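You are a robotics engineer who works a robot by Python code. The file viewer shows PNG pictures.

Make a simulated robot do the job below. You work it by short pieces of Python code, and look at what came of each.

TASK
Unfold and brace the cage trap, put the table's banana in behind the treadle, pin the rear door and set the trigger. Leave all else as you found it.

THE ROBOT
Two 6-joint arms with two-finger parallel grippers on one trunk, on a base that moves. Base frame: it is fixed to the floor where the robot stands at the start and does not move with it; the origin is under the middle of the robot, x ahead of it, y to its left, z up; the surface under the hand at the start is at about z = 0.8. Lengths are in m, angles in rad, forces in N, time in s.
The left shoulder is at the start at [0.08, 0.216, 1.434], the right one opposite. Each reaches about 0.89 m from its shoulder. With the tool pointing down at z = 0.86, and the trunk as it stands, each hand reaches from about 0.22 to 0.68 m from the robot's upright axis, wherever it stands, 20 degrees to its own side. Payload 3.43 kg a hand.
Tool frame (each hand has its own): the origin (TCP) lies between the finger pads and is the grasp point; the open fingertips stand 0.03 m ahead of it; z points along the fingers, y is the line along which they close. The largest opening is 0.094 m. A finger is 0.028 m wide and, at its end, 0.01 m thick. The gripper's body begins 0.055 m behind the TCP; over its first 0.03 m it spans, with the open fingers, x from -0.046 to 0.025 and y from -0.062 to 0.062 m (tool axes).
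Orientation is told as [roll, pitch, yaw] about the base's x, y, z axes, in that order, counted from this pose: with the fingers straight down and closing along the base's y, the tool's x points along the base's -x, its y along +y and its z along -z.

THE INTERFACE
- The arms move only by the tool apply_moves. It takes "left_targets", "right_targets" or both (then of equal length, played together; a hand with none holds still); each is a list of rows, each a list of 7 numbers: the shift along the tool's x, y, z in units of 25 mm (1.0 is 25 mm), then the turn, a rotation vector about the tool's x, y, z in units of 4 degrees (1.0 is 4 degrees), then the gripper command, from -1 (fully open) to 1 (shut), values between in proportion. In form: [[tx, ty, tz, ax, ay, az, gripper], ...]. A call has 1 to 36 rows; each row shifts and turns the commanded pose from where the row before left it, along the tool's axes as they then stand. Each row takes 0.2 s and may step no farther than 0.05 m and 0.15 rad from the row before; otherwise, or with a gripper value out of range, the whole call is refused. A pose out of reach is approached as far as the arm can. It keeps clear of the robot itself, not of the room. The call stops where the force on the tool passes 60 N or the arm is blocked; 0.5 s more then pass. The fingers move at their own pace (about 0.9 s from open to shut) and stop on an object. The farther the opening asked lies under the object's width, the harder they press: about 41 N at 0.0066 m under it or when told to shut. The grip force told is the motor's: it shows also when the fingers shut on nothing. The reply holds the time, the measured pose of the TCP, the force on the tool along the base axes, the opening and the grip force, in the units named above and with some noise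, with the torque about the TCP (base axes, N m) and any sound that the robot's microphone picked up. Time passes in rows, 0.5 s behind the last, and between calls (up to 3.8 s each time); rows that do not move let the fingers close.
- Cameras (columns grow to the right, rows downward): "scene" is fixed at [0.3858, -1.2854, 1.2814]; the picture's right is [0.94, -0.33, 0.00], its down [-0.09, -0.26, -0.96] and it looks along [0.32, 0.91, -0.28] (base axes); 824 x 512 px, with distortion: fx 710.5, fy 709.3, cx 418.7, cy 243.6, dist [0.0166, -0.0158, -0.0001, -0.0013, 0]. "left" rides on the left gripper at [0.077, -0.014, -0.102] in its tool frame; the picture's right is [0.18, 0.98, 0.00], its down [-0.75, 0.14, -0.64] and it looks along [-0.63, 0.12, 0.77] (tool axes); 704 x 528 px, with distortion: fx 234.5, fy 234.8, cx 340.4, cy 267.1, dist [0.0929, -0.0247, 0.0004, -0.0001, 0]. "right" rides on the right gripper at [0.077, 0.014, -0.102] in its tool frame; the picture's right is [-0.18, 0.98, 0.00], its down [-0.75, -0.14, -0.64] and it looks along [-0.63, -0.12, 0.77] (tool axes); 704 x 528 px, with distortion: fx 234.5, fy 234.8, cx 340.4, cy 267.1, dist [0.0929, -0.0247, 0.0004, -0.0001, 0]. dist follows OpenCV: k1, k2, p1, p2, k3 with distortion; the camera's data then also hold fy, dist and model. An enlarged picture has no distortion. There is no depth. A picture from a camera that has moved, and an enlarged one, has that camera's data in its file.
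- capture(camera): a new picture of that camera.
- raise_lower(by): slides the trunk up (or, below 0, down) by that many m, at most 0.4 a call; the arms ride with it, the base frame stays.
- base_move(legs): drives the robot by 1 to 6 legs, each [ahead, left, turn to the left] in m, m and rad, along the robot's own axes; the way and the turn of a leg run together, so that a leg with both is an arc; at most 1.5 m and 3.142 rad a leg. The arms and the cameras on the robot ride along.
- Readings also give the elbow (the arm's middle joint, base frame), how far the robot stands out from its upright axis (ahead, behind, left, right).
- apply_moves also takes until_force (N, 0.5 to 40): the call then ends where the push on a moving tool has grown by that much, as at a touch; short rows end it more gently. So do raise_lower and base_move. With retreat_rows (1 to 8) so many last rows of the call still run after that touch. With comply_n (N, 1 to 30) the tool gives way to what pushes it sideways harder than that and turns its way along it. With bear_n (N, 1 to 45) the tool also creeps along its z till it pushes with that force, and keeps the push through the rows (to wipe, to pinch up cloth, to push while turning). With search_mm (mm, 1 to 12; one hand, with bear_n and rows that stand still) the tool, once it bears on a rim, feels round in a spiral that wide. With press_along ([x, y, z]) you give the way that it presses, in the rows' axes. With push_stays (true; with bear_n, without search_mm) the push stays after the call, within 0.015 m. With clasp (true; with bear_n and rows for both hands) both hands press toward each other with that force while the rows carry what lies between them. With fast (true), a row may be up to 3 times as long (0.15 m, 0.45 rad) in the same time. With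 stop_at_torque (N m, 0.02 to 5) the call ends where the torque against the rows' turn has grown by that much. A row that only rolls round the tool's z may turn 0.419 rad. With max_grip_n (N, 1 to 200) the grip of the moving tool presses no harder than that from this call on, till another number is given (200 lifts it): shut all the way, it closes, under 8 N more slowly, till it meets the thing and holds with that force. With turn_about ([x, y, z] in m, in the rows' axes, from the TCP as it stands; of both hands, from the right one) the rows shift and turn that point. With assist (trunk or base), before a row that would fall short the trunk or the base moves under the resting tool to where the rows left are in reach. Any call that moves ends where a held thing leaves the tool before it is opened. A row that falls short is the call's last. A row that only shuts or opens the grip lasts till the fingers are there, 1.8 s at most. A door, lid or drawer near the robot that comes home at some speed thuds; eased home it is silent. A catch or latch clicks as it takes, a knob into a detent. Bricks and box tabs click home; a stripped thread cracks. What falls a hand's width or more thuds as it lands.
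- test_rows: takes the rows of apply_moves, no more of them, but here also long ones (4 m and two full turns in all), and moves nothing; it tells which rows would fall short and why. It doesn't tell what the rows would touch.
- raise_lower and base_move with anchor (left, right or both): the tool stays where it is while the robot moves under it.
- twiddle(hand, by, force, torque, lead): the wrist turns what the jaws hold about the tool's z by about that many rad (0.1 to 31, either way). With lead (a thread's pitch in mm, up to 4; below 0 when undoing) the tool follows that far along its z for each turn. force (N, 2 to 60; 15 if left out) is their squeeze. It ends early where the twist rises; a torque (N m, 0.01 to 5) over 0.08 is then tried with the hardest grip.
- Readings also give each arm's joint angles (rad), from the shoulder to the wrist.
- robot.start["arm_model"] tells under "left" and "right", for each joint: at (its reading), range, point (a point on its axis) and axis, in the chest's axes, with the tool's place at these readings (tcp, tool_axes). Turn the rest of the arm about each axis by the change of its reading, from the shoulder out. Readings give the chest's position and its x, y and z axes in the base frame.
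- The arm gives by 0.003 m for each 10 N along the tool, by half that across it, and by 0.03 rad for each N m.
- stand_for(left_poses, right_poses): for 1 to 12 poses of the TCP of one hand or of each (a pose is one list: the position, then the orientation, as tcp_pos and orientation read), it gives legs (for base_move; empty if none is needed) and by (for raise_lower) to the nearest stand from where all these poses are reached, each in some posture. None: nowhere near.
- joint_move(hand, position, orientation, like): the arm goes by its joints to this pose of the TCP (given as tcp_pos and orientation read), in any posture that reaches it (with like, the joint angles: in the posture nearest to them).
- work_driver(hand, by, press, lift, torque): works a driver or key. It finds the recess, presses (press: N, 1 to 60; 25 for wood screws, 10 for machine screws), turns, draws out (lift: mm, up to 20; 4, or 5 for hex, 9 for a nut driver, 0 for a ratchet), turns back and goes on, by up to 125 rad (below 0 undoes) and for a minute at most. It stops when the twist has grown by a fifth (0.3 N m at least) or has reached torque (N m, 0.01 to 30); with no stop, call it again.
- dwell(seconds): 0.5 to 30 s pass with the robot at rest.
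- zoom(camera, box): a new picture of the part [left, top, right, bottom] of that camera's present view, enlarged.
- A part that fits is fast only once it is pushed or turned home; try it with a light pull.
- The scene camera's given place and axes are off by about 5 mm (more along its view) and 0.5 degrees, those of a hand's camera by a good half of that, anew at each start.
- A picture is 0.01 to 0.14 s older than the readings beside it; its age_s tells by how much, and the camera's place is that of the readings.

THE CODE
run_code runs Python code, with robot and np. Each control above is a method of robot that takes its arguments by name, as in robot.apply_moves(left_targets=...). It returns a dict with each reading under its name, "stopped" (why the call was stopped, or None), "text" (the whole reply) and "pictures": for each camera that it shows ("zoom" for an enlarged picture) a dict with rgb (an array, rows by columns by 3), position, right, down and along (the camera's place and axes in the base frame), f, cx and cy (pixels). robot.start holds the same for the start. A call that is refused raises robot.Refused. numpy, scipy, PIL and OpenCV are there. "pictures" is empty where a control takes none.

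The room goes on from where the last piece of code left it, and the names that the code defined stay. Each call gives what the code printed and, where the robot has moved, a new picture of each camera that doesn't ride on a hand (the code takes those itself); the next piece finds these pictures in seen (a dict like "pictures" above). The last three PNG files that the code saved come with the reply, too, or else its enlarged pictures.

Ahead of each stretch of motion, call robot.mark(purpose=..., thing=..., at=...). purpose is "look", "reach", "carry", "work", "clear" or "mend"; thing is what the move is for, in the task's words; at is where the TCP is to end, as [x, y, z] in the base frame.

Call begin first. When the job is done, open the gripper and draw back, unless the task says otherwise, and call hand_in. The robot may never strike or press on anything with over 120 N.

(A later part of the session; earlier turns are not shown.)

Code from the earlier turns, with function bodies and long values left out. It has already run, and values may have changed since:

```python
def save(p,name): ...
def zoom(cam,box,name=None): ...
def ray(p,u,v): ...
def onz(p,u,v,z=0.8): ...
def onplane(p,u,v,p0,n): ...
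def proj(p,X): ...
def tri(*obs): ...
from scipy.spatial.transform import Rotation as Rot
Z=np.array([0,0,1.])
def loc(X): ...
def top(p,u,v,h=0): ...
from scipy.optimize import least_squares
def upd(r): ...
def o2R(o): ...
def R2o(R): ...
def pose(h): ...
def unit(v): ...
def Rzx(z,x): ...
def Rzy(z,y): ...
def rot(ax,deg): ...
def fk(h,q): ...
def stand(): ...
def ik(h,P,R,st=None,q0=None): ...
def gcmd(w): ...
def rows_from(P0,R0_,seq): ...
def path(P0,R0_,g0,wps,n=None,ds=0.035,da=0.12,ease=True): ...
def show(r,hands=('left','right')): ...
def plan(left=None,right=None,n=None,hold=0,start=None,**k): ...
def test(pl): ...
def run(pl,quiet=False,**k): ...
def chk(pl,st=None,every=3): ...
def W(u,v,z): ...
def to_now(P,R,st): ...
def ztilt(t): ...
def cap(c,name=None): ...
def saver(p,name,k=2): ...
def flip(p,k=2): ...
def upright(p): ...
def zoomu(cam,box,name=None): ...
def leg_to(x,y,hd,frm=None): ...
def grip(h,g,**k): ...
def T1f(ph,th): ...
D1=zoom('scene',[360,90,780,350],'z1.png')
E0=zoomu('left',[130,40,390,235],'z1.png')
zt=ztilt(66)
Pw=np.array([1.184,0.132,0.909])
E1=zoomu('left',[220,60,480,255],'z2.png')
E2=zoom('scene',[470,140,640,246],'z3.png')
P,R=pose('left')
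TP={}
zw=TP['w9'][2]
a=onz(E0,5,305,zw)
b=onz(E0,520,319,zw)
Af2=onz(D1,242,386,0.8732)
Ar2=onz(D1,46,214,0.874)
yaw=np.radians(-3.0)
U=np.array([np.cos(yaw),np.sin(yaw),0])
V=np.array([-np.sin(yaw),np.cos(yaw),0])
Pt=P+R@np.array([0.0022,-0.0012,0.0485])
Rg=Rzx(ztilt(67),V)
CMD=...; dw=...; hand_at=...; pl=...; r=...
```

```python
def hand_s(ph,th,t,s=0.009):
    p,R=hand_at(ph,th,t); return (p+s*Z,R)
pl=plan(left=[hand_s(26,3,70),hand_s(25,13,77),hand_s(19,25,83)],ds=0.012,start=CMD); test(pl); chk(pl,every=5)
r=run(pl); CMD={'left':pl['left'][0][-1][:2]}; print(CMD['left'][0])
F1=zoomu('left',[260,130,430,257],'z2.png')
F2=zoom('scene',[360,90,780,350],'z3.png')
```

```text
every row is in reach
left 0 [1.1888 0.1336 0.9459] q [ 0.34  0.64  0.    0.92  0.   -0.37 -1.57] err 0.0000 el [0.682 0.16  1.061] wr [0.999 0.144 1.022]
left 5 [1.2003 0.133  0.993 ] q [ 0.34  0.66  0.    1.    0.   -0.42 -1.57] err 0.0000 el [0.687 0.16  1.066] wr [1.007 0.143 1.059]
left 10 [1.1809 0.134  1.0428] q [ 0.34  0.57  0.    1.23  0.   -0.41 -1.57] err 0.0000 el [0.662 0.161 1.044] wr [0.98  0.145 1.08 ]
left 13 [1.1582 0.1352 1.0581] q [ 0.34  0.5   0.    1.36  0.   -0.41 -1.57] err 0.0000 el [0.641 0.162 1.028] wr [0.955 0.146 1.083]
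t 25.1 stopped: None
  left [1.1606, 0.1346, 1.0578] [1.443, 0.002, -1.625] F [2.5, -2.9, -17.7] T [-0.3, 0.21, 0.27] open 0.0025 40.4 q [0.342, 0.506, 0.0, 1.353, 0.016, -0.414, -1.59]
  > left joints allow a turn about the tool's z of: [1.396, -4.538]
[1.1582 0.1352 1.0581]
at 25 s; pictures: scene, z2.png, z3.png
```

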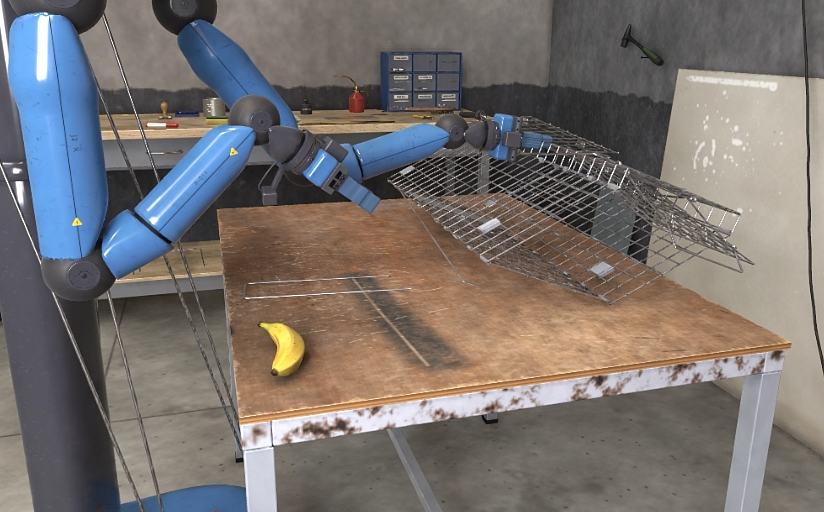

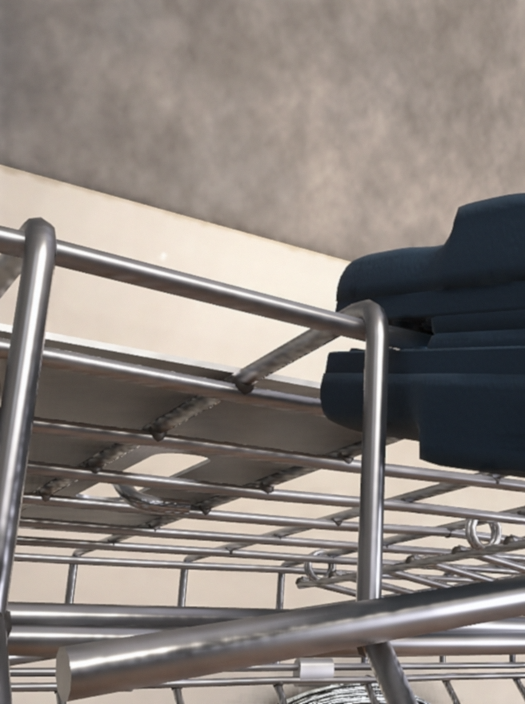

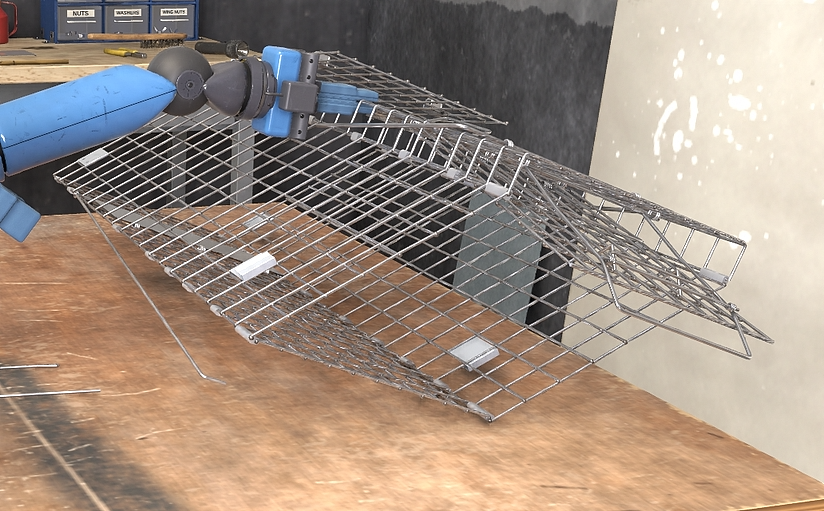

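```python
G0=upright(cap('right')); save(G0,'r.png')
G1=zoomu('right',[230,60,490,255],'z1.png')
G2=zoom('scene',[380,160,640,322],'z2.png')
```

```text
at 25 s; pictures: r.png, z1.png, z2.png
```

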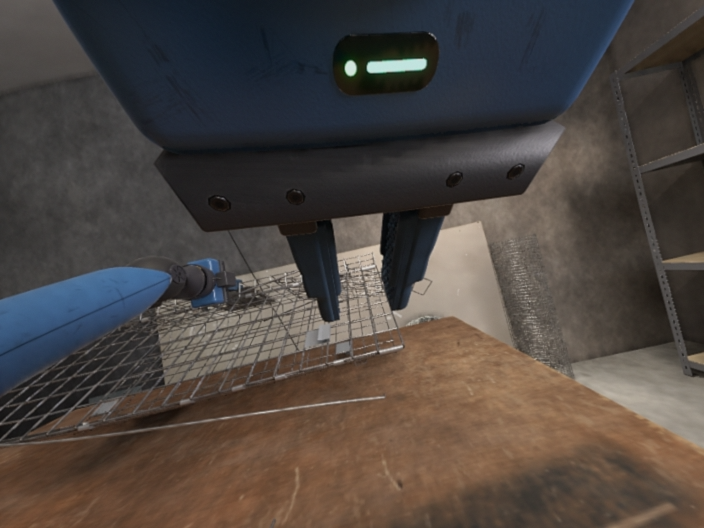

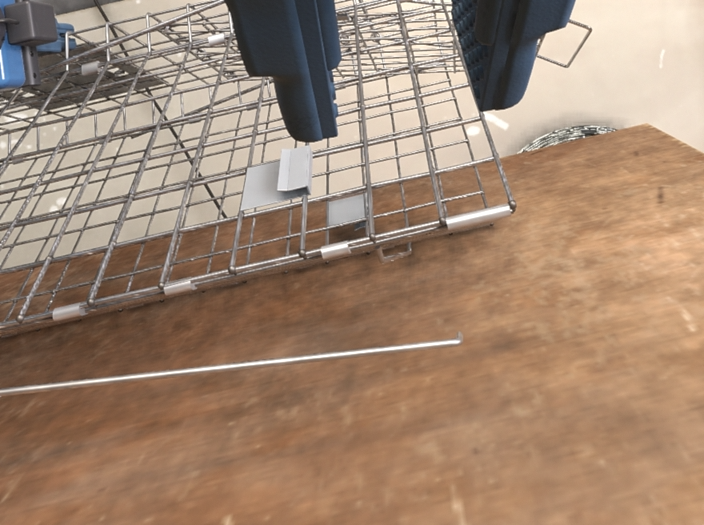

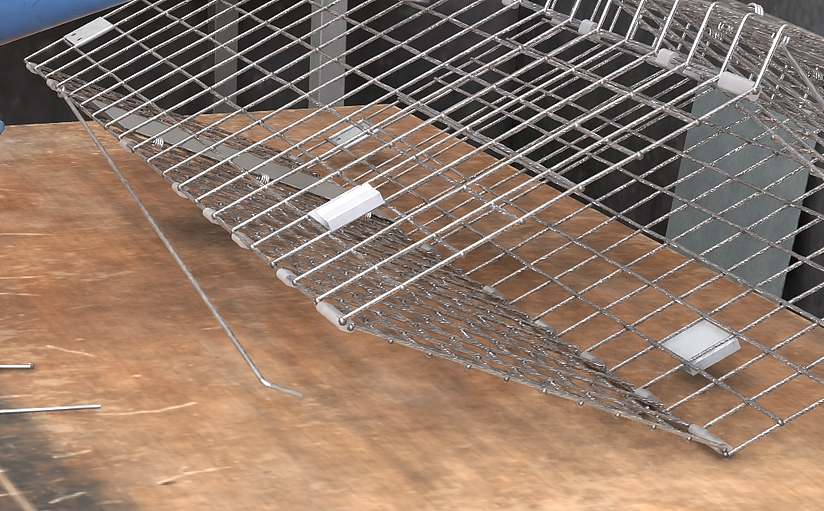

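```python
print('bend',tri((G1,460,342),(G2,266,384)),'tip',tri((G1,461,334),(G2,301,394)))
Af3=tri((G1,513,206),(G2,343,320));print('A',Af3)
Cf=onplane(G2,728,452,Af3[0],V); Bf=onplane(G2,755,88,Af3[0],V); print('C',Cf,'B',Bf)
print(np.degrees(np.arctan2((Af3[0]-Cf)[2],-(Af3[0]-Cf)@U)),np.degrees(np.arctan2((Bf-Af3[0])[2],(Bf-Af3[0])@U)))
G3=zoomu('right',[300,130,390,198],'z1.png')
G4=zoom('scene',[600,155,770,280],'z2.png')
```

```text
bend (array([ 0.8661, -0.1681,  0.8545]), array([0., 0.])) tip (array([ 0.8873, -0.1701,  0.8467]), array([0.0001, 0.0001]))
A (array([ 0.8923, -0.2127,  0.9032]), array([0.0005, 0.0005]))
C [ 1.1416 -0.2257  0.7985] B [ 1.14   -0.2256  1.0199]
22.76382329276465 25.184050104371938
at 25 s; pictures: z1.png, z2.png
```

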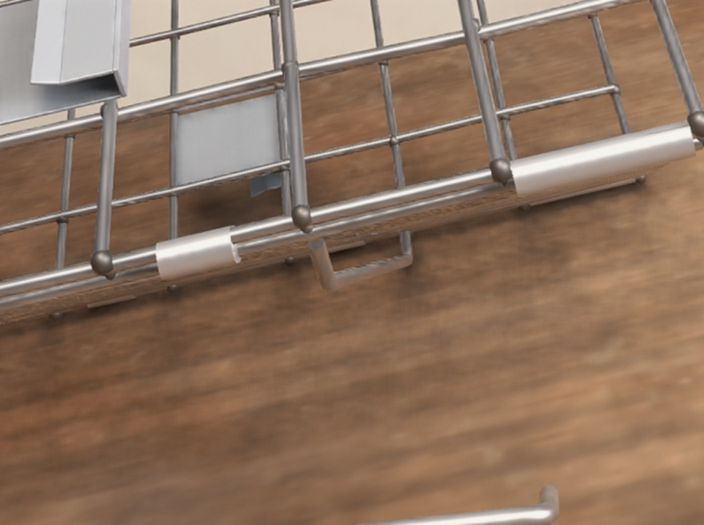

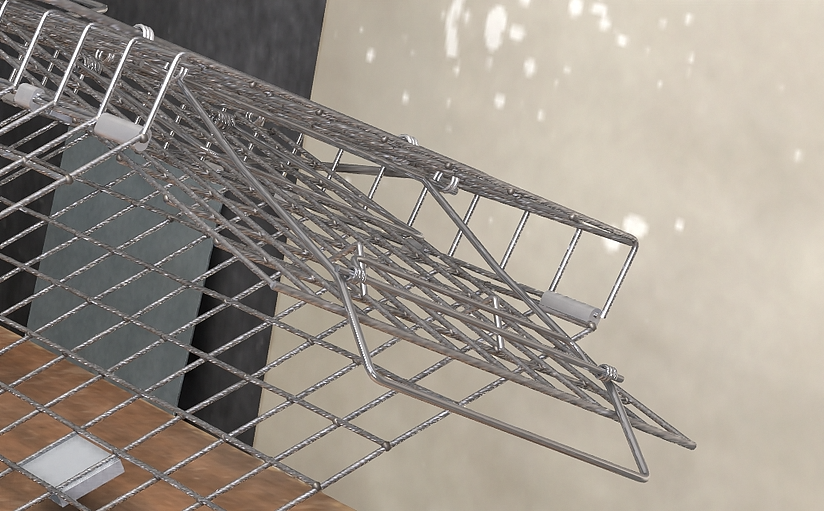

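```python
Wd=0.269
P0,R0g=pose('left'); wire1=P0+dw*R0g[:,2]
def hand_b(ph,th,t):
    w=wire1+T1f(ph,th)-T1f(22.5,25); return (w-dw*ztilt(t),Rzx(ztilt(t),V))
pl=plan(left=[hand_b(14,37,85),hand_b(7,50,86),hand_b(3.5,62,86),hand_b(2.5,72,86),hand_b(2,80,86),hand_b(1.5,88.5,86)],ds=0.016,start=CMD); test(pl); chk(pl,every=4)
```

```text
every row is in reach
left 0 [1.1483 0.1356 1.061 ] q [ 0.34  0.47  0.    1.41  0.   -0.42 -1.57] err 0.0000 el [0.632 0.162 1.023] wr [0.945 0.146 1.084]
left 4 [1.1051 0.1375 1.0728] q [ 0.34  0.35  0.    1.62  0.   -0.48 -1.57] err 0.0000 el [0.594 0.164 1.002] wr [0.901 0.148 1.09 ]
left 8 [1.0517 0.1403 1.0866] q [ 0.34  0.22  0.    1.84  0.   -0.56 -1.57] err 0.0000 el [0.55  0.166 0.984] wr [0.847 0.151 1.101]
left 12 [0.9936 0.1433 1.1051] q [ 0.34  0.09  0.    2.07  0.   -0.66 -1.57] err 0.0000 el [0.506 0.169 0.972] wr [0.789 0.154 1.119]
left 16 [0.9403 0.1461 1.1193] q [ 0.34 -0.02  0.    2.26  0.   -0.74 -1.57] err 0.0000 el [0.464 0.171 0.966] wr [0.736 0.157 1.134]
left 20 [0.8957 0.1485 1.1227] q [ 0.34 -0.14  0.    2.39  0.   -0.75 -1.57] err 0.0000 el [0.422 0.173 0.965] wr [0.692 0.159 1.137]
left 21 [0.8854 0.149  1.1228] q [ 0.34 -0.17  0.    2.42  0.   -0.75 -1.57] err 0.0000 el [0.412 0.174 0.966] wr [0.681 0.16  1.137]
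at 25 s; pictures: scene
```

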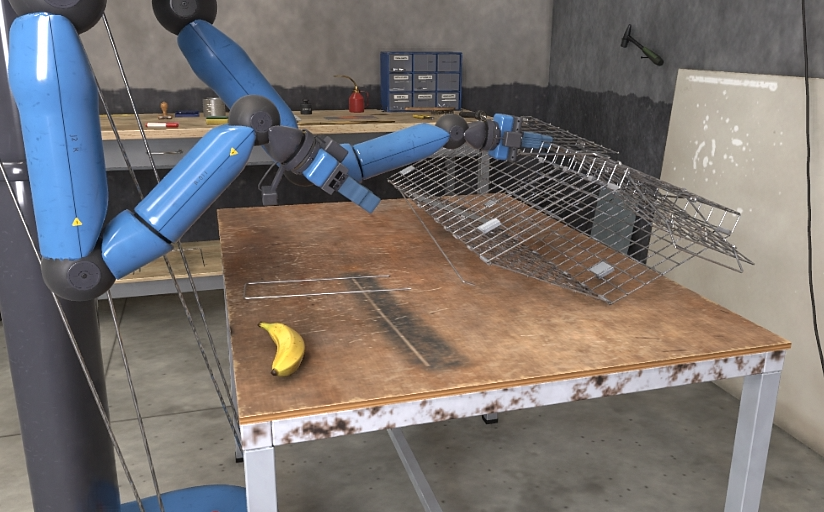

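```python
pl=plan(left=[hand_b(14,37,85),hand_b(7,50,86),hand_b(4,61,86),hand_b(3,70,86)],ds=0.016,start=CMD)
r=run(pl); CMD={'left':pl['left'][0][-1][:2]}; print(CMD['left'][0])
G0=upright(cap('right')); save(G0,'r.png')
F1=zoomu('left',[260,130,430,257],'z2.png')
F2=zoom('scene',[340,70,790,350],'z3.png')
```

```text
t 28.6 stopped: None
  left [0.973, 0.1461, 1.1134] [1.497, -0.005, -1.621] F [-0.3, 3.3, -14.3] T [-0.56, 0.16, 0.41] open 0.0025 40.4 q [0.346, 0.059, 0.0, 2.15, 0.005, -0.71, -1.571]
  > left joints allow a turn about the tool's z of: [1.396, -4.538]
[0.9733 0.1444 1.1134]
at 29 s; pictures: scene, r.png, z2.png, z3.png
```

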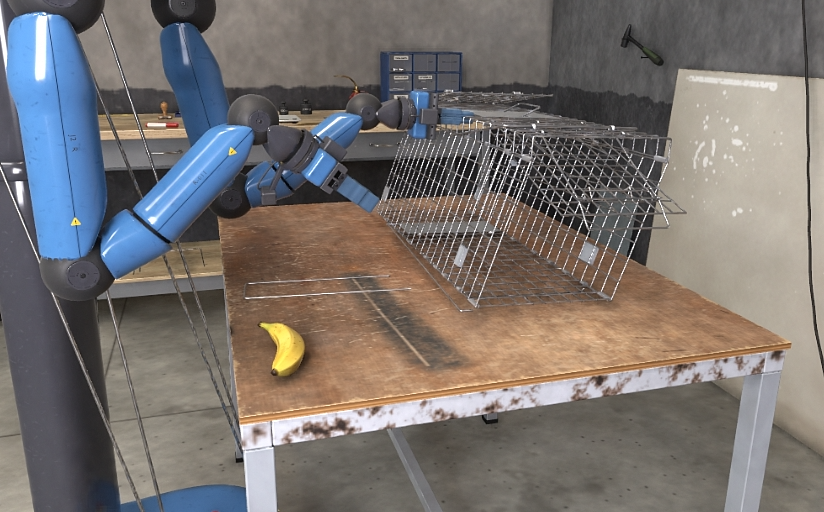

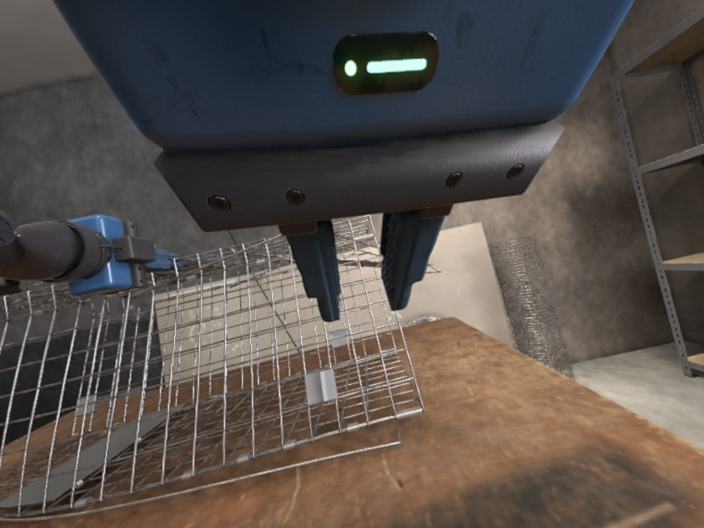

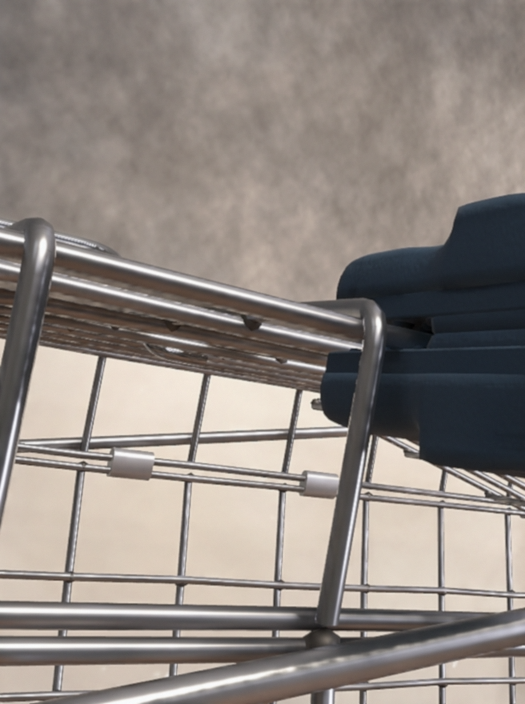

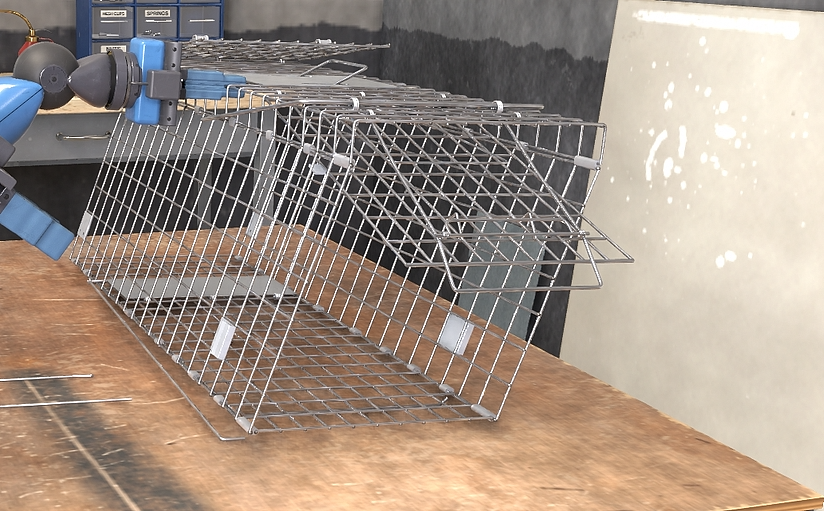

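```python
pl=plan(left=[hand_b(2.2,78,86),hand_b(1.3,84,86),hand_b(0.6,89,86)],ds=0.008,start=CMD,hold=2)
r=run(pl,until_force=25); CMD={'left':pl['left'][0][-1][:2]}; print(CMD['left'][0])
G0=upright(cap('right')); save(G0,'r.png')
G5=upright(cap('left')); save(G5,'l.png')
F2=zoom('scene',[340,70,790,350],'z3.png')
```

```text
t 32.8 stopped: None
  left [0.8819, 0.1503, 1.1197] [1.5, -0.008, -1.624] F [-1.4, 3.5, -14.8] T [-0.63, 0.15, 0.39] open 0.0025 41.3 q [0.347, -0.175, 0.0, 2.414, 0.017, -0.737, -1.578]
  > left_mean force: [-0.88, 3.72, -13.87]
  > right_mean force: [0.19, -0.13, -0.06]
  > left joints allow a turn about the tool's z of: [1.396, -4.538]
  > heard: click
[0.8824 0.1492 1.1187]
at 33 s; pictures: scene, r.png, l.png, z3.png
```

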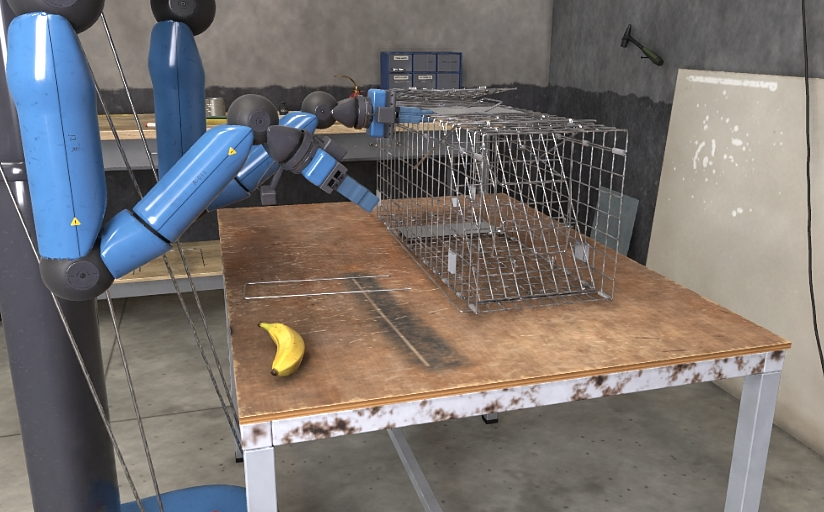

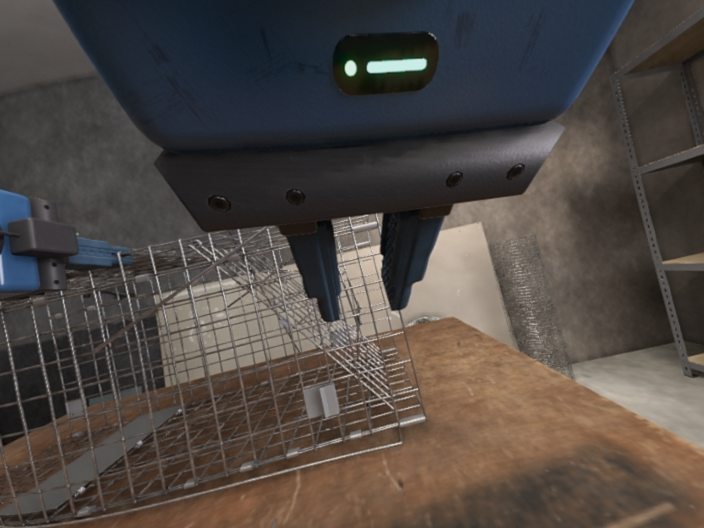

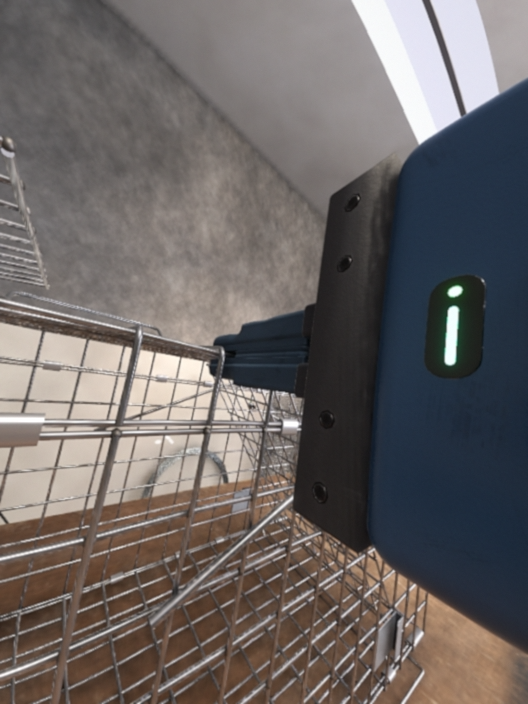

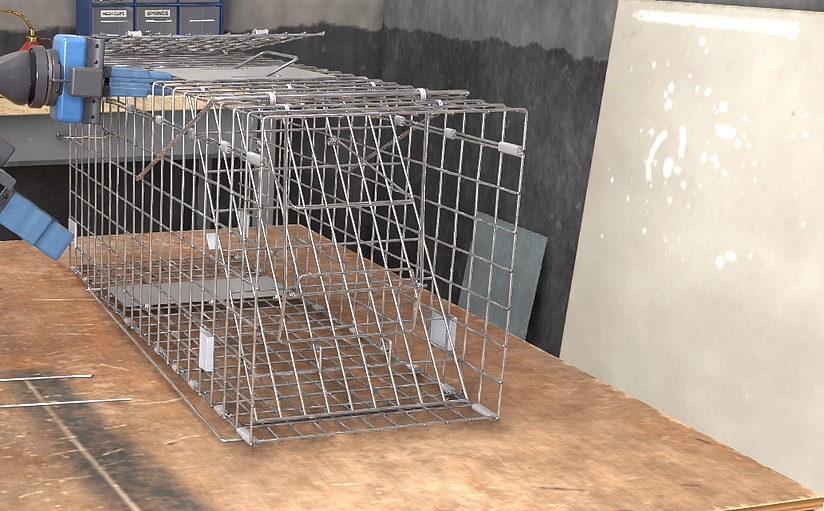

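```python
H1=zoom('scene',[420,105,700,325],'z1.png')
H2=zoomu('right',[260,50,460,200],'z2.png')
H3=zoomu('right',[400,130,660,325],'z3.png')
```

```text
at 33 s; pictures: z1.png, z2.png, z3.png
```

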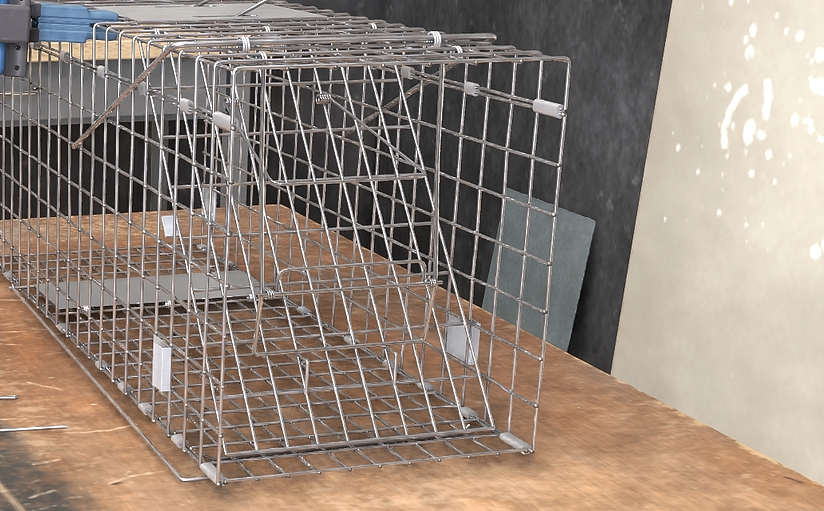

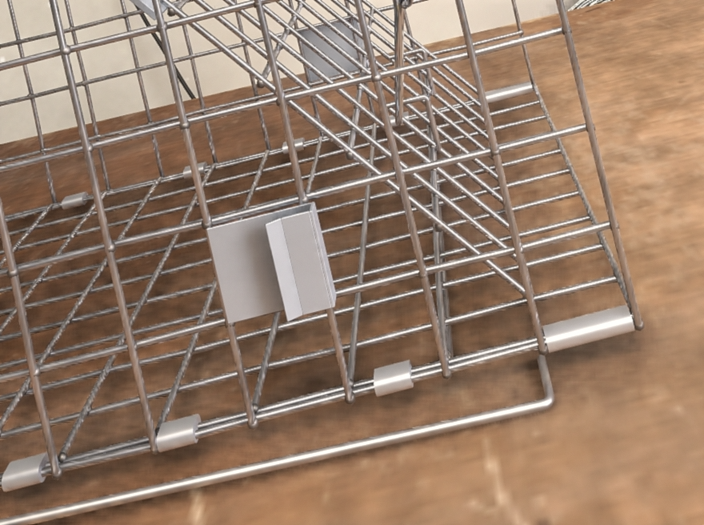

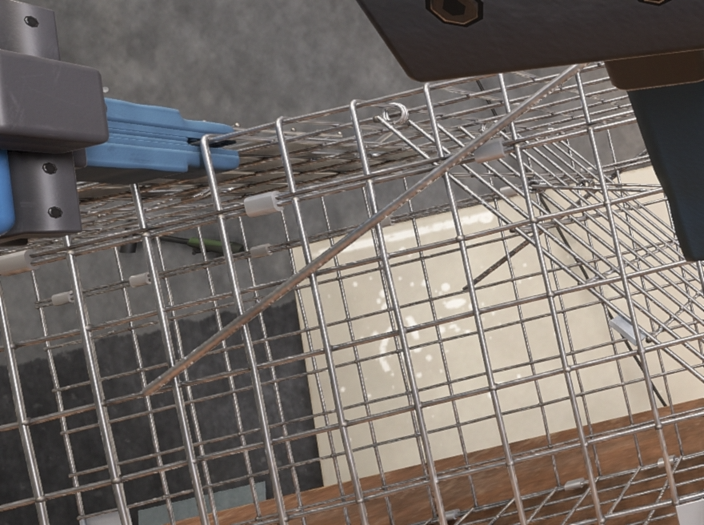

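```python
H4=zoom('scene',[350,120,500,250],'z1.png')
H5=zoom('scene',[470,195,620,300],'z2.png')
H6=zoom('scene',[470,110,620,215],'z3.png')
```

```text
at 33 s; pictures: z1.png, z2.png, z3.png
```

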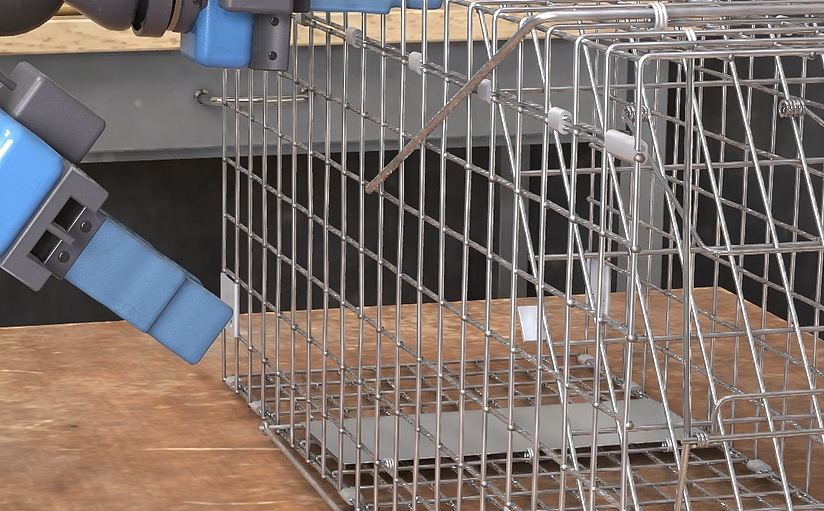

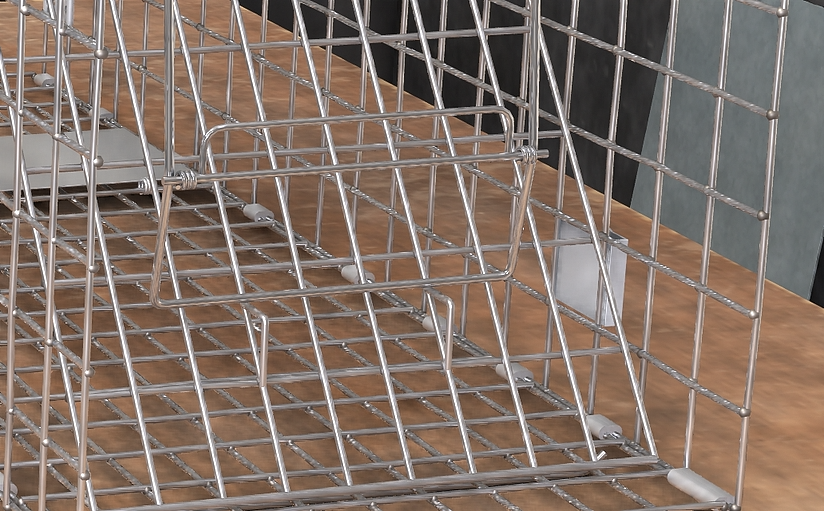

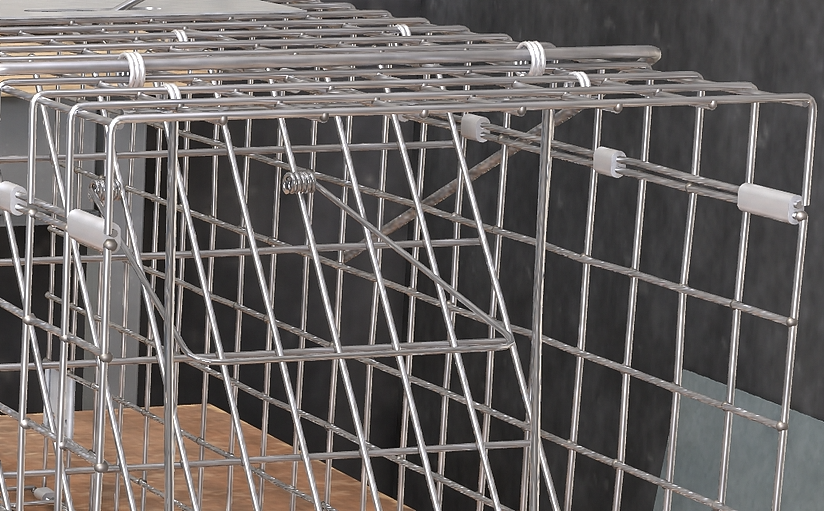

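```python
Af4=tri((H1,219,483),(H2,639,326)); print('A',Af4)
tip=tri((H4,370,188),(H3,147,391),(G5,154,621)); print('leg tip',tip)
print('clip top front',tri((H2,314,203),(H1,169,346)),'clip plate rear bottom',tri((H2,229,323),(H1,155,383)))
print('hook bend',tri((H2,549,403),(H1,183,478)))
print('w8 top',tri((H3,205,138),(H4,430,-3)))
P,R=pose('left'); wr=P+dw*R[:,2]; print('wire',wr)
A_=Af4[0]; print('yaw',np.degrees(np.arctan2(-(wr-A_)[0],(wr-A_)[1])))
for n,uv in dict(A=(219,483),B=(232,129),T1=(233,70),T2=(569,59),D=(564,115),C=(532,452)).items():
    X=onplane(H1,*uv,A_,V); print(n,X,(X-A_)@U,X[2])
print('Arear',onz(H4,226,385,A_[2]))
print('bend',onplane(H1,166,52,A_+0.112*V,V),onplane(H1,494,38,A_+0.112*V,V))
```

```text
A (array([ 0.8722, -0.2151,  0.8113]), array([0.0004, 0.0004]))
leg tip (array([0.888 , 0.1768, 1.0027]), array([0.0031, 0.0036, 0.0016]))
clip top front (array([ 0.8755, -0.1031,  0.8872]), array([0., 0.])) clip plate rear bottom (array([ 0.8821, -0.0602,  0.8443]), array([0.003, 0.003]))
hook bend (array([ 0.8599, -0.1737,  0.8013]), array([0.0002, 0.0002]))
w8 top (array([0.9109, 0.1454, 1.1181]), array([0.0077, 0.0077]))
wire [0.8879 0.15   1.1193]
yaw -2.4560593376929076
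A [ 0.872  -0.2151  0.8109] -0.00021680570761239463 0.8109256255227595
B [ 0.8753 -0.2152  1.0825] 0.003055503379077625 1.0825448731762828
T1 [ 0.8749 -0.2152  1.1247] 0.002676960098573756 1.124710523060889
T2 [ 1.1456 -0.2294  1.1227] 0.2737807373025381 1.1227362416754318
D [ 1.1453 -0.2294  1.0803] 0.273437969354394 1.0803127863800204
C [ 1.1413 -0.2292  0.8071] 0.26947076707645173 0.80713441569558
Arear [0.8982 0.4991 0.8113]
bend [ 0.8694 -0.1028  1.1246] [ 1.152  -0.1176  1.1261]
at 33 s; pictures: none, as the robot has not moved
```

```python
yaw=np.radians(-2.6); U=np.array([np.cos(yaw),np.sin(yaw),0]); V=np.array([-np.sin(yaw),np.cos(yaw),0]); O=np.array([0.872,-0.215,0.8])
def legdir(a): a=np.radians(a); return np.cos(a)*V-np.sin(a)*Z
def brace_pose(a,rad,utip,off=0,piv=(0.112,0.321)):
    d=legdir(a); n=legdir(a+90)
    return (W(utip-0.03,piv[0],piv[1])+rad*d+off*n,Rzx(U,d))
pr=brace_pose(23.5,0.125,-0.04)
Pl=CMD['left'][0]-0.002*U-0.0035*Z+0.0008*V
pl=plan(left=[(Pl,CMD['left'][1])],right=[(pr[0],pr[1],gcmd(0.016))],start=CMD); test(pl); chk({'right':pl['right']},every=3)
p2=plan(right=[pr,brace_pose(23.5,0.125,-0.004),brace_pose(45,0.15,-0.004),brace_pose(70,0.178,-0.004),brace_pose(90,0.178,-0.004)]); test(p2); chk(p2,every=3)
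```

```text
right hand would fall short: row 12, 13 (row 12: the arm would meet the robot's body; short by 0.008 m and 0.035 rad; no clear posture reaches the last pose from here; it does with the base 0.0 m ahead and 0.1 to the left; it does with the tool turned by [0.017, 0.244, 0.087] rad about the base axes; with assist the robot looks for a place from which the rows are in reach)
right 0 [ 0.6785 -0.1525  1.0332] q [-0.6  -0.14  0.    2.45 -0.06 -1.35  0.23] err 0.0000 el [ 0.258 -0.229  0.965] wr [ 0.512 -0.175  1.151]
right 3 [ 0.7093 -0.1141  1.0419] q [-0.71 -0.11  0.    2.35 -0.17 -1.14  0.56] err 0.0000 el [ 0.27  -0.227  0.965] wr [ 0.528 -0.142  1.133]
right 6 [ 0.7476 -0.0663  1.0528] q [-0.84 -0.03  0.    2.18 -0.41 -0.91  1.05] err 0.0000 el [ 0.295 -0.215  0.966] wr [ 0.552 -0.089  1.108]
right 9 [ 0.7839 -0.0209  1.0631] q [-0.96  0.09  0.    1.97 -0.79 -0.78  1.63] err 0.0000 el [ 0.329 -0.19   0.971] wr [ 0.58  -0.029  1.086]
right 12 [0.8124 0.0146 1.0712] q [-1.03  0.21  0.    1.76 -1.13 -0.78  2.15] err 0.0000 el [ 0.361 -0.159  0.982] wr [0.608 0.024 1.071]
right hand would fall short: row 10, 11, 12, 13, 14 (row 10: the arm would meet the robot's body; short by 0.02 m and 0.105 rad; another posture of the arm reaches the last pose; with assist the robot looks for a place from which the rows are in reach)
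right 0 [ 0.6703 -0.1423  1.0353] q [-0.65 -0.15  0.    2.47 -0.1  -1.36  0.27] err 0.0000 el [ 0.255 -0.231  0.965] wr [ 0.504 -0.165  1.153]
right 3 [ 0.6813 -0.0843  1.0482] q [-0.85 -0.13  0.    2.4  -0.29 -1.22  0.64] err 0.0000 el [ 0.263 -0.23   0.965] wr [ 0.501 -0.112  1.142]
right 6 [ 0.7077 -0.0345  1.0595] q [-0.99 -0.05  0.    2.26 -0.51 -1.06  1.05] err 0.0000 el [ 0.286 -0.216  0.965] wr [ 0.515 -0.06   1.125]
right 9 [0.7522 0.0013 1.0679] q [-1.04  0.06  0.    2.04 -0.78 -0.89  1.53] err 0.0000 el [ 0.318 -0.19   0.97 ] wr [ 0.55  -0.012  1.1  ]
right 12 [0.8123 0.0146 1.0712] q [-1.03  0.21  0.    1.76 -1.13 -0.78  2.14] err 0.0000 el [ 0.361 -0.159  0.982] wr [0.607 0.024 1.071]
right 15 [0.8482 0.0088 1.0422] q [-0.97  0.26  0.    1.59 -1.2  -0.68  2.04] err 0.0000 el [ 0.38  -0.155  0.989] wr [0.643 0.018 1.042]
right 18 [ 0.8473 -0.0084  0.9863] q [-0.94  0.22  0.    1.47 -1.39 -0.61  1.96] err 0.0000 el [ 0.37  -0.166  0.983] wr [0.643 0.001 0.986]
right 21 [ 0.8457 -0.0436  0.9527] q [-0.87  0.17  0.    1.44 -1.51 -0.53  1.83] err 0.0000 el [ 0.358 -0.181  0.978] wr [ 0.641 -0.034  0.953]
right 24 [ 0.8438 -0.0857  0.9437] q [-0.78  0.12  0.    1.48 -1.52 -0.43  1.59] err 0.0000 el [ 0.344 -0.197  0.973] wr [ 0.639 -0.076  0.944]
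right 25 [ 0.8431 -0.1016  0.943 ] q [-0.74  0.1   0.    1.5  -1.51 -0.4   1.5 ] err 0.0000 el [ 0.339 -0.202  0.972] wr [ 0.638 -0.092  0.943]
at 33 s; pictures: scene
```

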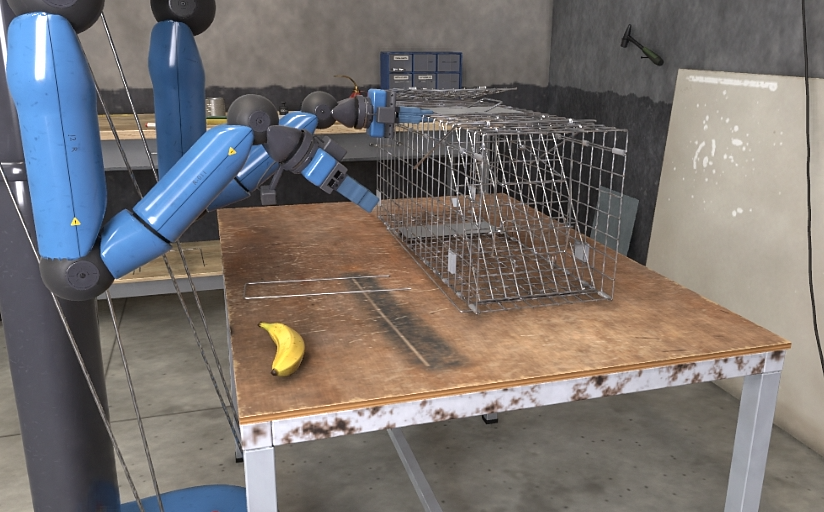

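```python
for rad in (0.10,0.085):
    pr=brace_pose(23.5,rad,-0.03)
    p2=plan(right=[pr,brace_pose(23.5,rad,-0.004),brace_pose(45,0.13,-0.004),brace_pose(70,0.172,-0.004),brace_pose(90,0.178,-0.004)]); test(p2)
```

```text
every row is in reach
every row is in reach
at 33 s; pictures: scene
```

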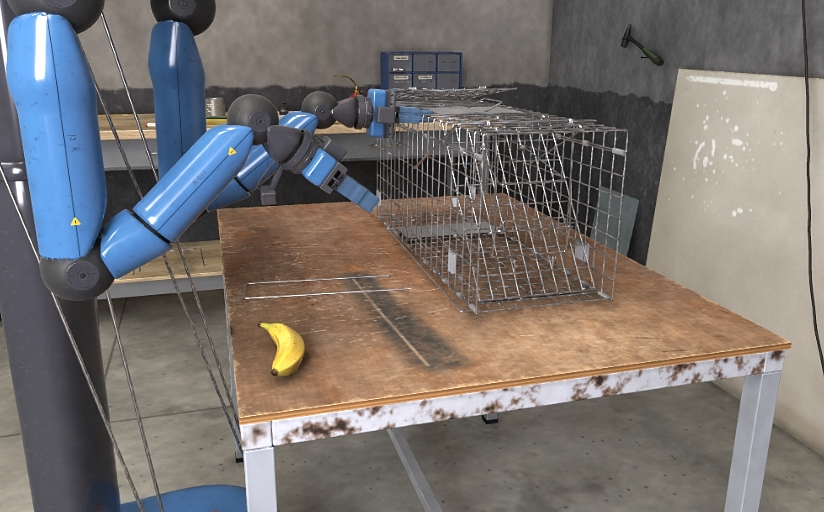

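```python
pr=brace_pose(23.5,0.097,-0.025)
pl=plan(left=[(Pl,CMD['left'][1])],right=[(pr[0],pr[1],gcmd(0.016))],start=CMD,hold=2)
robot.mark(purpose='reach',thing='brace of the cage trap',at=[float(x) for x in brace_pose(23.5,0.097,-0.004)[0]])
r=run(pl); CMD={h:pl[h][0][-1][:2] for h in pl}
I1=zoomu('right',[220,90,480,285],'z1.png')
I2=zoom('scene',[390,100,530,187],'z2.png')
I3=zoom('scene',[420,105,700,325],'z3.png')
```

```text
t 35.8 stopped: None
  left [0.8806, 0.1505, 1.1172] [1.506, -0.006, -1.626] F [-0.7, 1.4, 0.5] T [-0.64, 0.0, 0.4] open 0.0025 41.1 q [0.351, -0.183, 0.0, 2.414, 0.024, -0.726, -1.583]
  right [0.8242, -0.0127, 1.0823] [1.572, -0.412, -1.617] F [0.6, -0.2, -1.0] T [0.02, 0.01, 0.03] open 0.017 0.1 q [-0.96, 0.215, 0.0, 1.785, -1.038, -0.735, 2.058]
  > left_mean force: [0.21, 0.8, 1.35]
  > right_mean force: [0.18, 0.19, -0.23]
  > left joints allow a turn about the tool's z of: [1.396, -4.538]
  > right joints allow a turn about the tool's z of: [0.873, -5.061]
at 36 s; pictures: scene, z1.png, z2.png, z3.png
```

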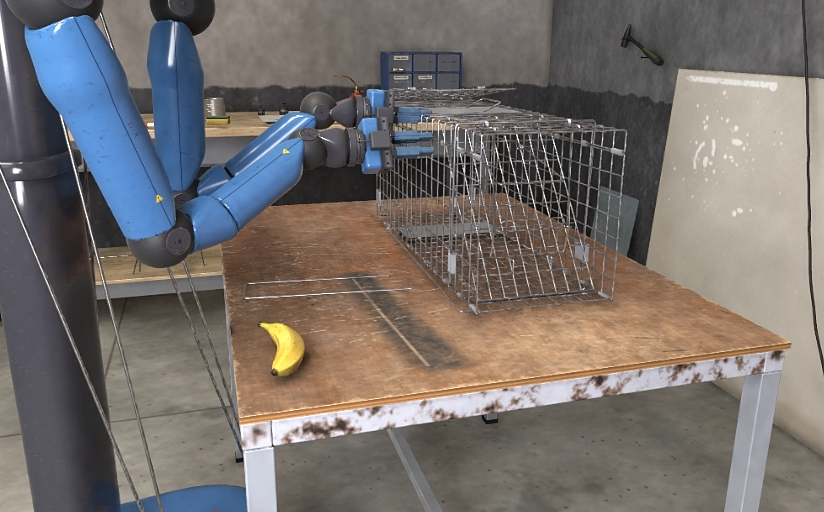

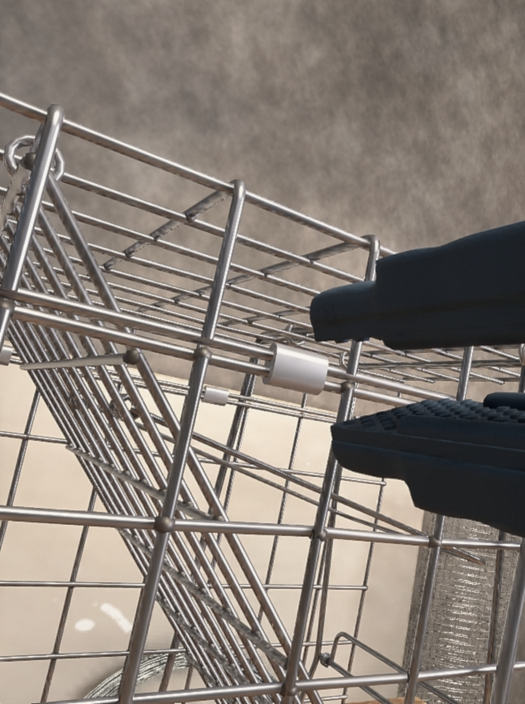

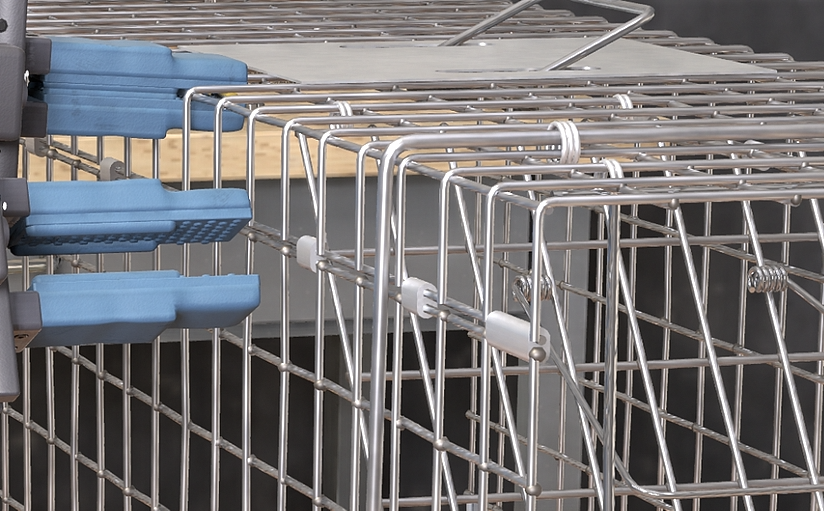

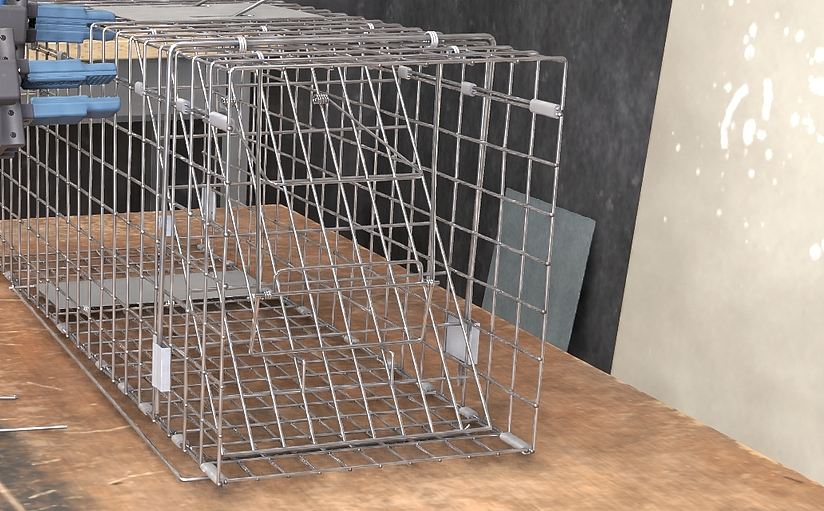

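```python
pr=brace_pose(87,0.178,-0.03); pr=(pr[0],Rzx(U,-Z))
robot.mark(purpose='reach',thing='brace of the cage trap',at=[float(x) for x in pr[0]+0.03*U])
pl=plan(right=[(pr[0],pr[1],gcmd(0.018))],start=CMD); test(pl)
r=run(pl); CMD['right']=pl['right'][0][-1][:2]
J1=zoomu('right',[200,20,500,245],'z1.png')
J2=zoom('scene',[400,195,560,320],'z2.png')
J0=upright(cap('right')); save(J0,'r.png')
```

```text
every row is in reach
t 38.7 stopped: None
  right [0.8179, -0.0949, 0.9437] [-2.787, -1.567, 2.743] F [0.3, -0.4, 0.8] T [-0.01, 0.02, -0.01] open 0.017 0.0 q [-0.784, 0.047, 0.0, 1.559, -1.508, -0.438, 1.497]
  > right joints allow a turn about the tool's z of: [1.396, -4.538]
at 39 s; pictures: scene, z1.png, z2.png, r.png
```

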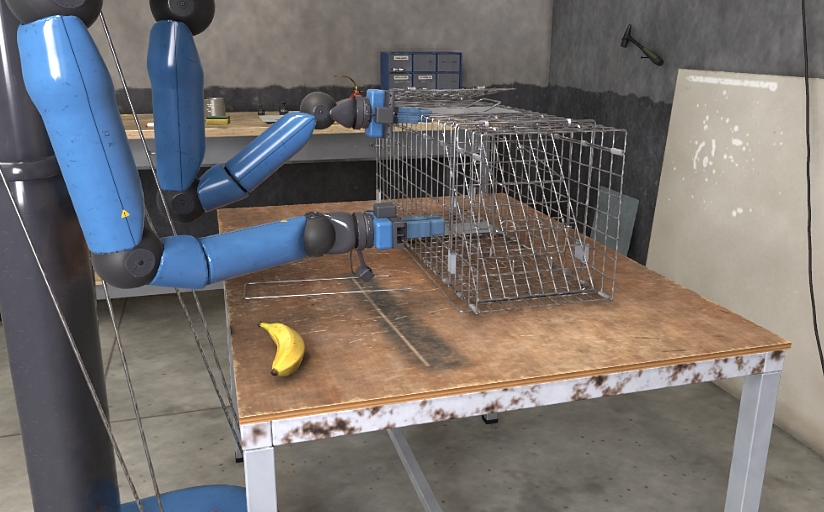

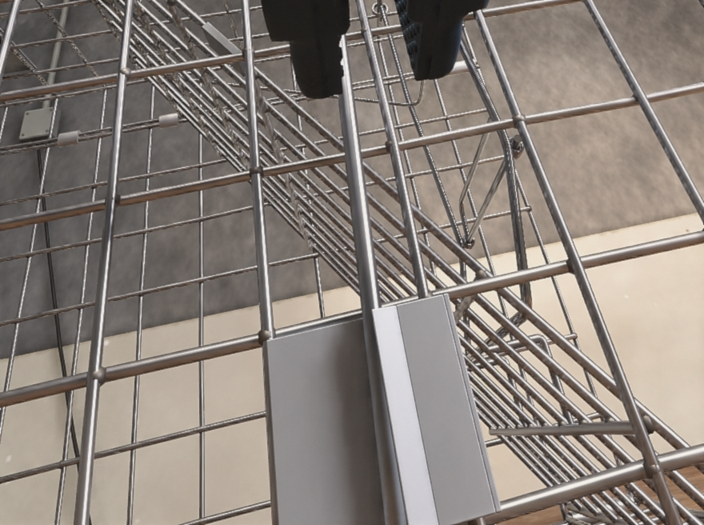

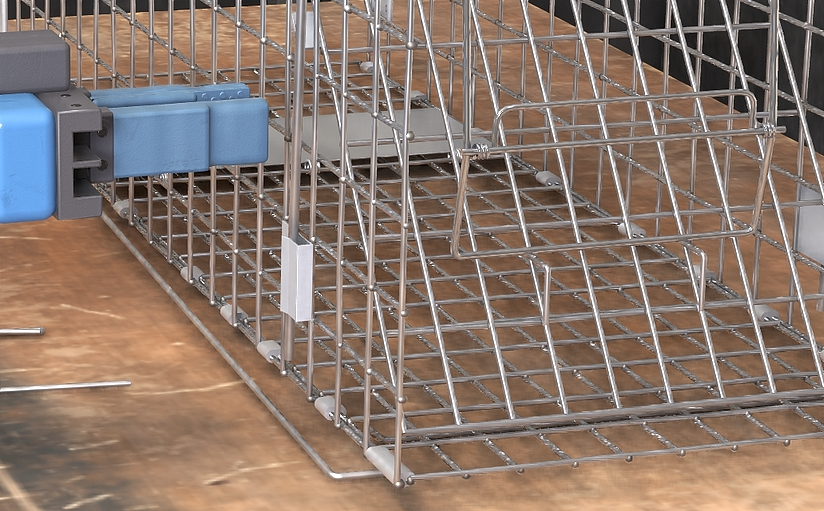

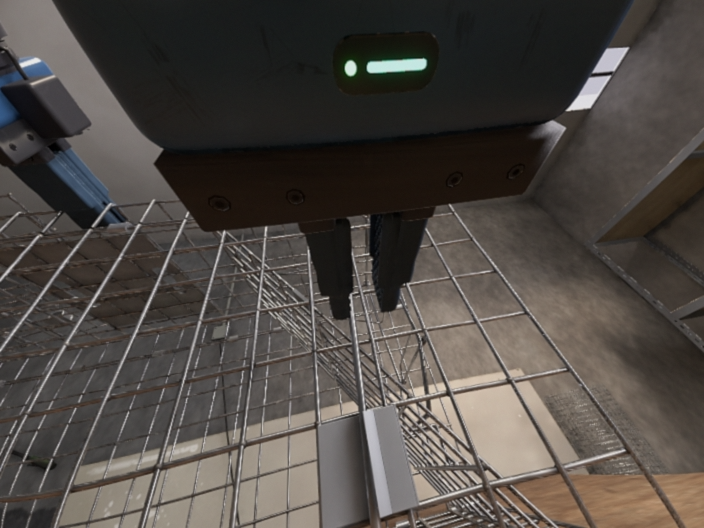

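```python
def fit_grid(p,obs,dv=0.0381,dz=0.0392,z0=0.007):
    X=np.array([[0,i*dv,z0+j*dz] for i,j,_,_ in obs]); uv=np.array([[u,v] for _,_,u,v in obs],float)
    B=np.stack([U,V,Z],1); c=X.mean(0)
    def pts(x): return O+((X-c)@Rot.from_rotvec(x[3:]).as_matrix().T+c+x[:3])@B.T
    s=least_squares(lambda x:np.r_[(proj(p,pts(x))-uv).ravel(),100*x[3:]],np.zeros(6))
    print('offset uvz',s.x[:3],'rot deg',np.degrees(s.x[3:]),'rms',np.sqrt(np.mean(s.fun[:-3]**2)))
    return s.x
x=fit_grid(J1,[(5,2,96,375),(5,3,113,202),(5,4,124,72),(4,2,266,336),(4,3,256,171),(4,4,248,53),(3,3,392,146),(2,2,574,264),(2,3,517,121),(2,1,650,470),(1,3,641,99)])
def loc(X): X=np.array(X)-O; return np.array([X@U,X@V,X@Z])
for uv in [(347,100),(369,300),(393,520)]: print('leg',loc(onplane(J1,*uv,W(x[0]-0.006,0,0),U)))
for uv in [(373,310),(396,305),(447,294)]: print('clip',loc(onplane(J1,*uv,W(x[0]-0.010,0,0),U)))
print('clip tri',loc(tri((J1,447,294),(J2,298,245))[0]),loc(tri((J1,373,310),(J2,282,236))[0]))
P,R=pose('right'); print(loc(P))
for uv in [(341,93),(416,80)]: print(R.T@(onplane(J1,*uv,P+0.03*R[:,2],R[:,2])-P))
print('leg u from scene',loc(onplane(J2,294,200,W(0,0.128,0),V)))
```

```text
offset uvz [-0.0029  0.0024  0.003 ] rot deg [-0.8098  0.2333  0.0405] rms 1.88162672110398
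leg [-0.0089  0.1271  0.1408]
leg [-0.0089  0.1298  0.0901]
leg [-0.0089  0.1317  0.0533]
clip [-0.0129  0.1293  0.0874]
clip [-0.0129  0.124   0.0874]
clip [-0.0129  0.1121  0.0874]
clip tri [-0.0081  0.1111  0.0872] [-0.0098  0.1288  0.0867]
[-0.0595  0.1175  0.1437]
[0.0109 0.0116 0.03  ]
[ 0.0108 -0.008   0.03  ]
leg u from scene [-0.0041  0.128   0.1027]
at 39 s; pictures: none, as the robot has not moved
```

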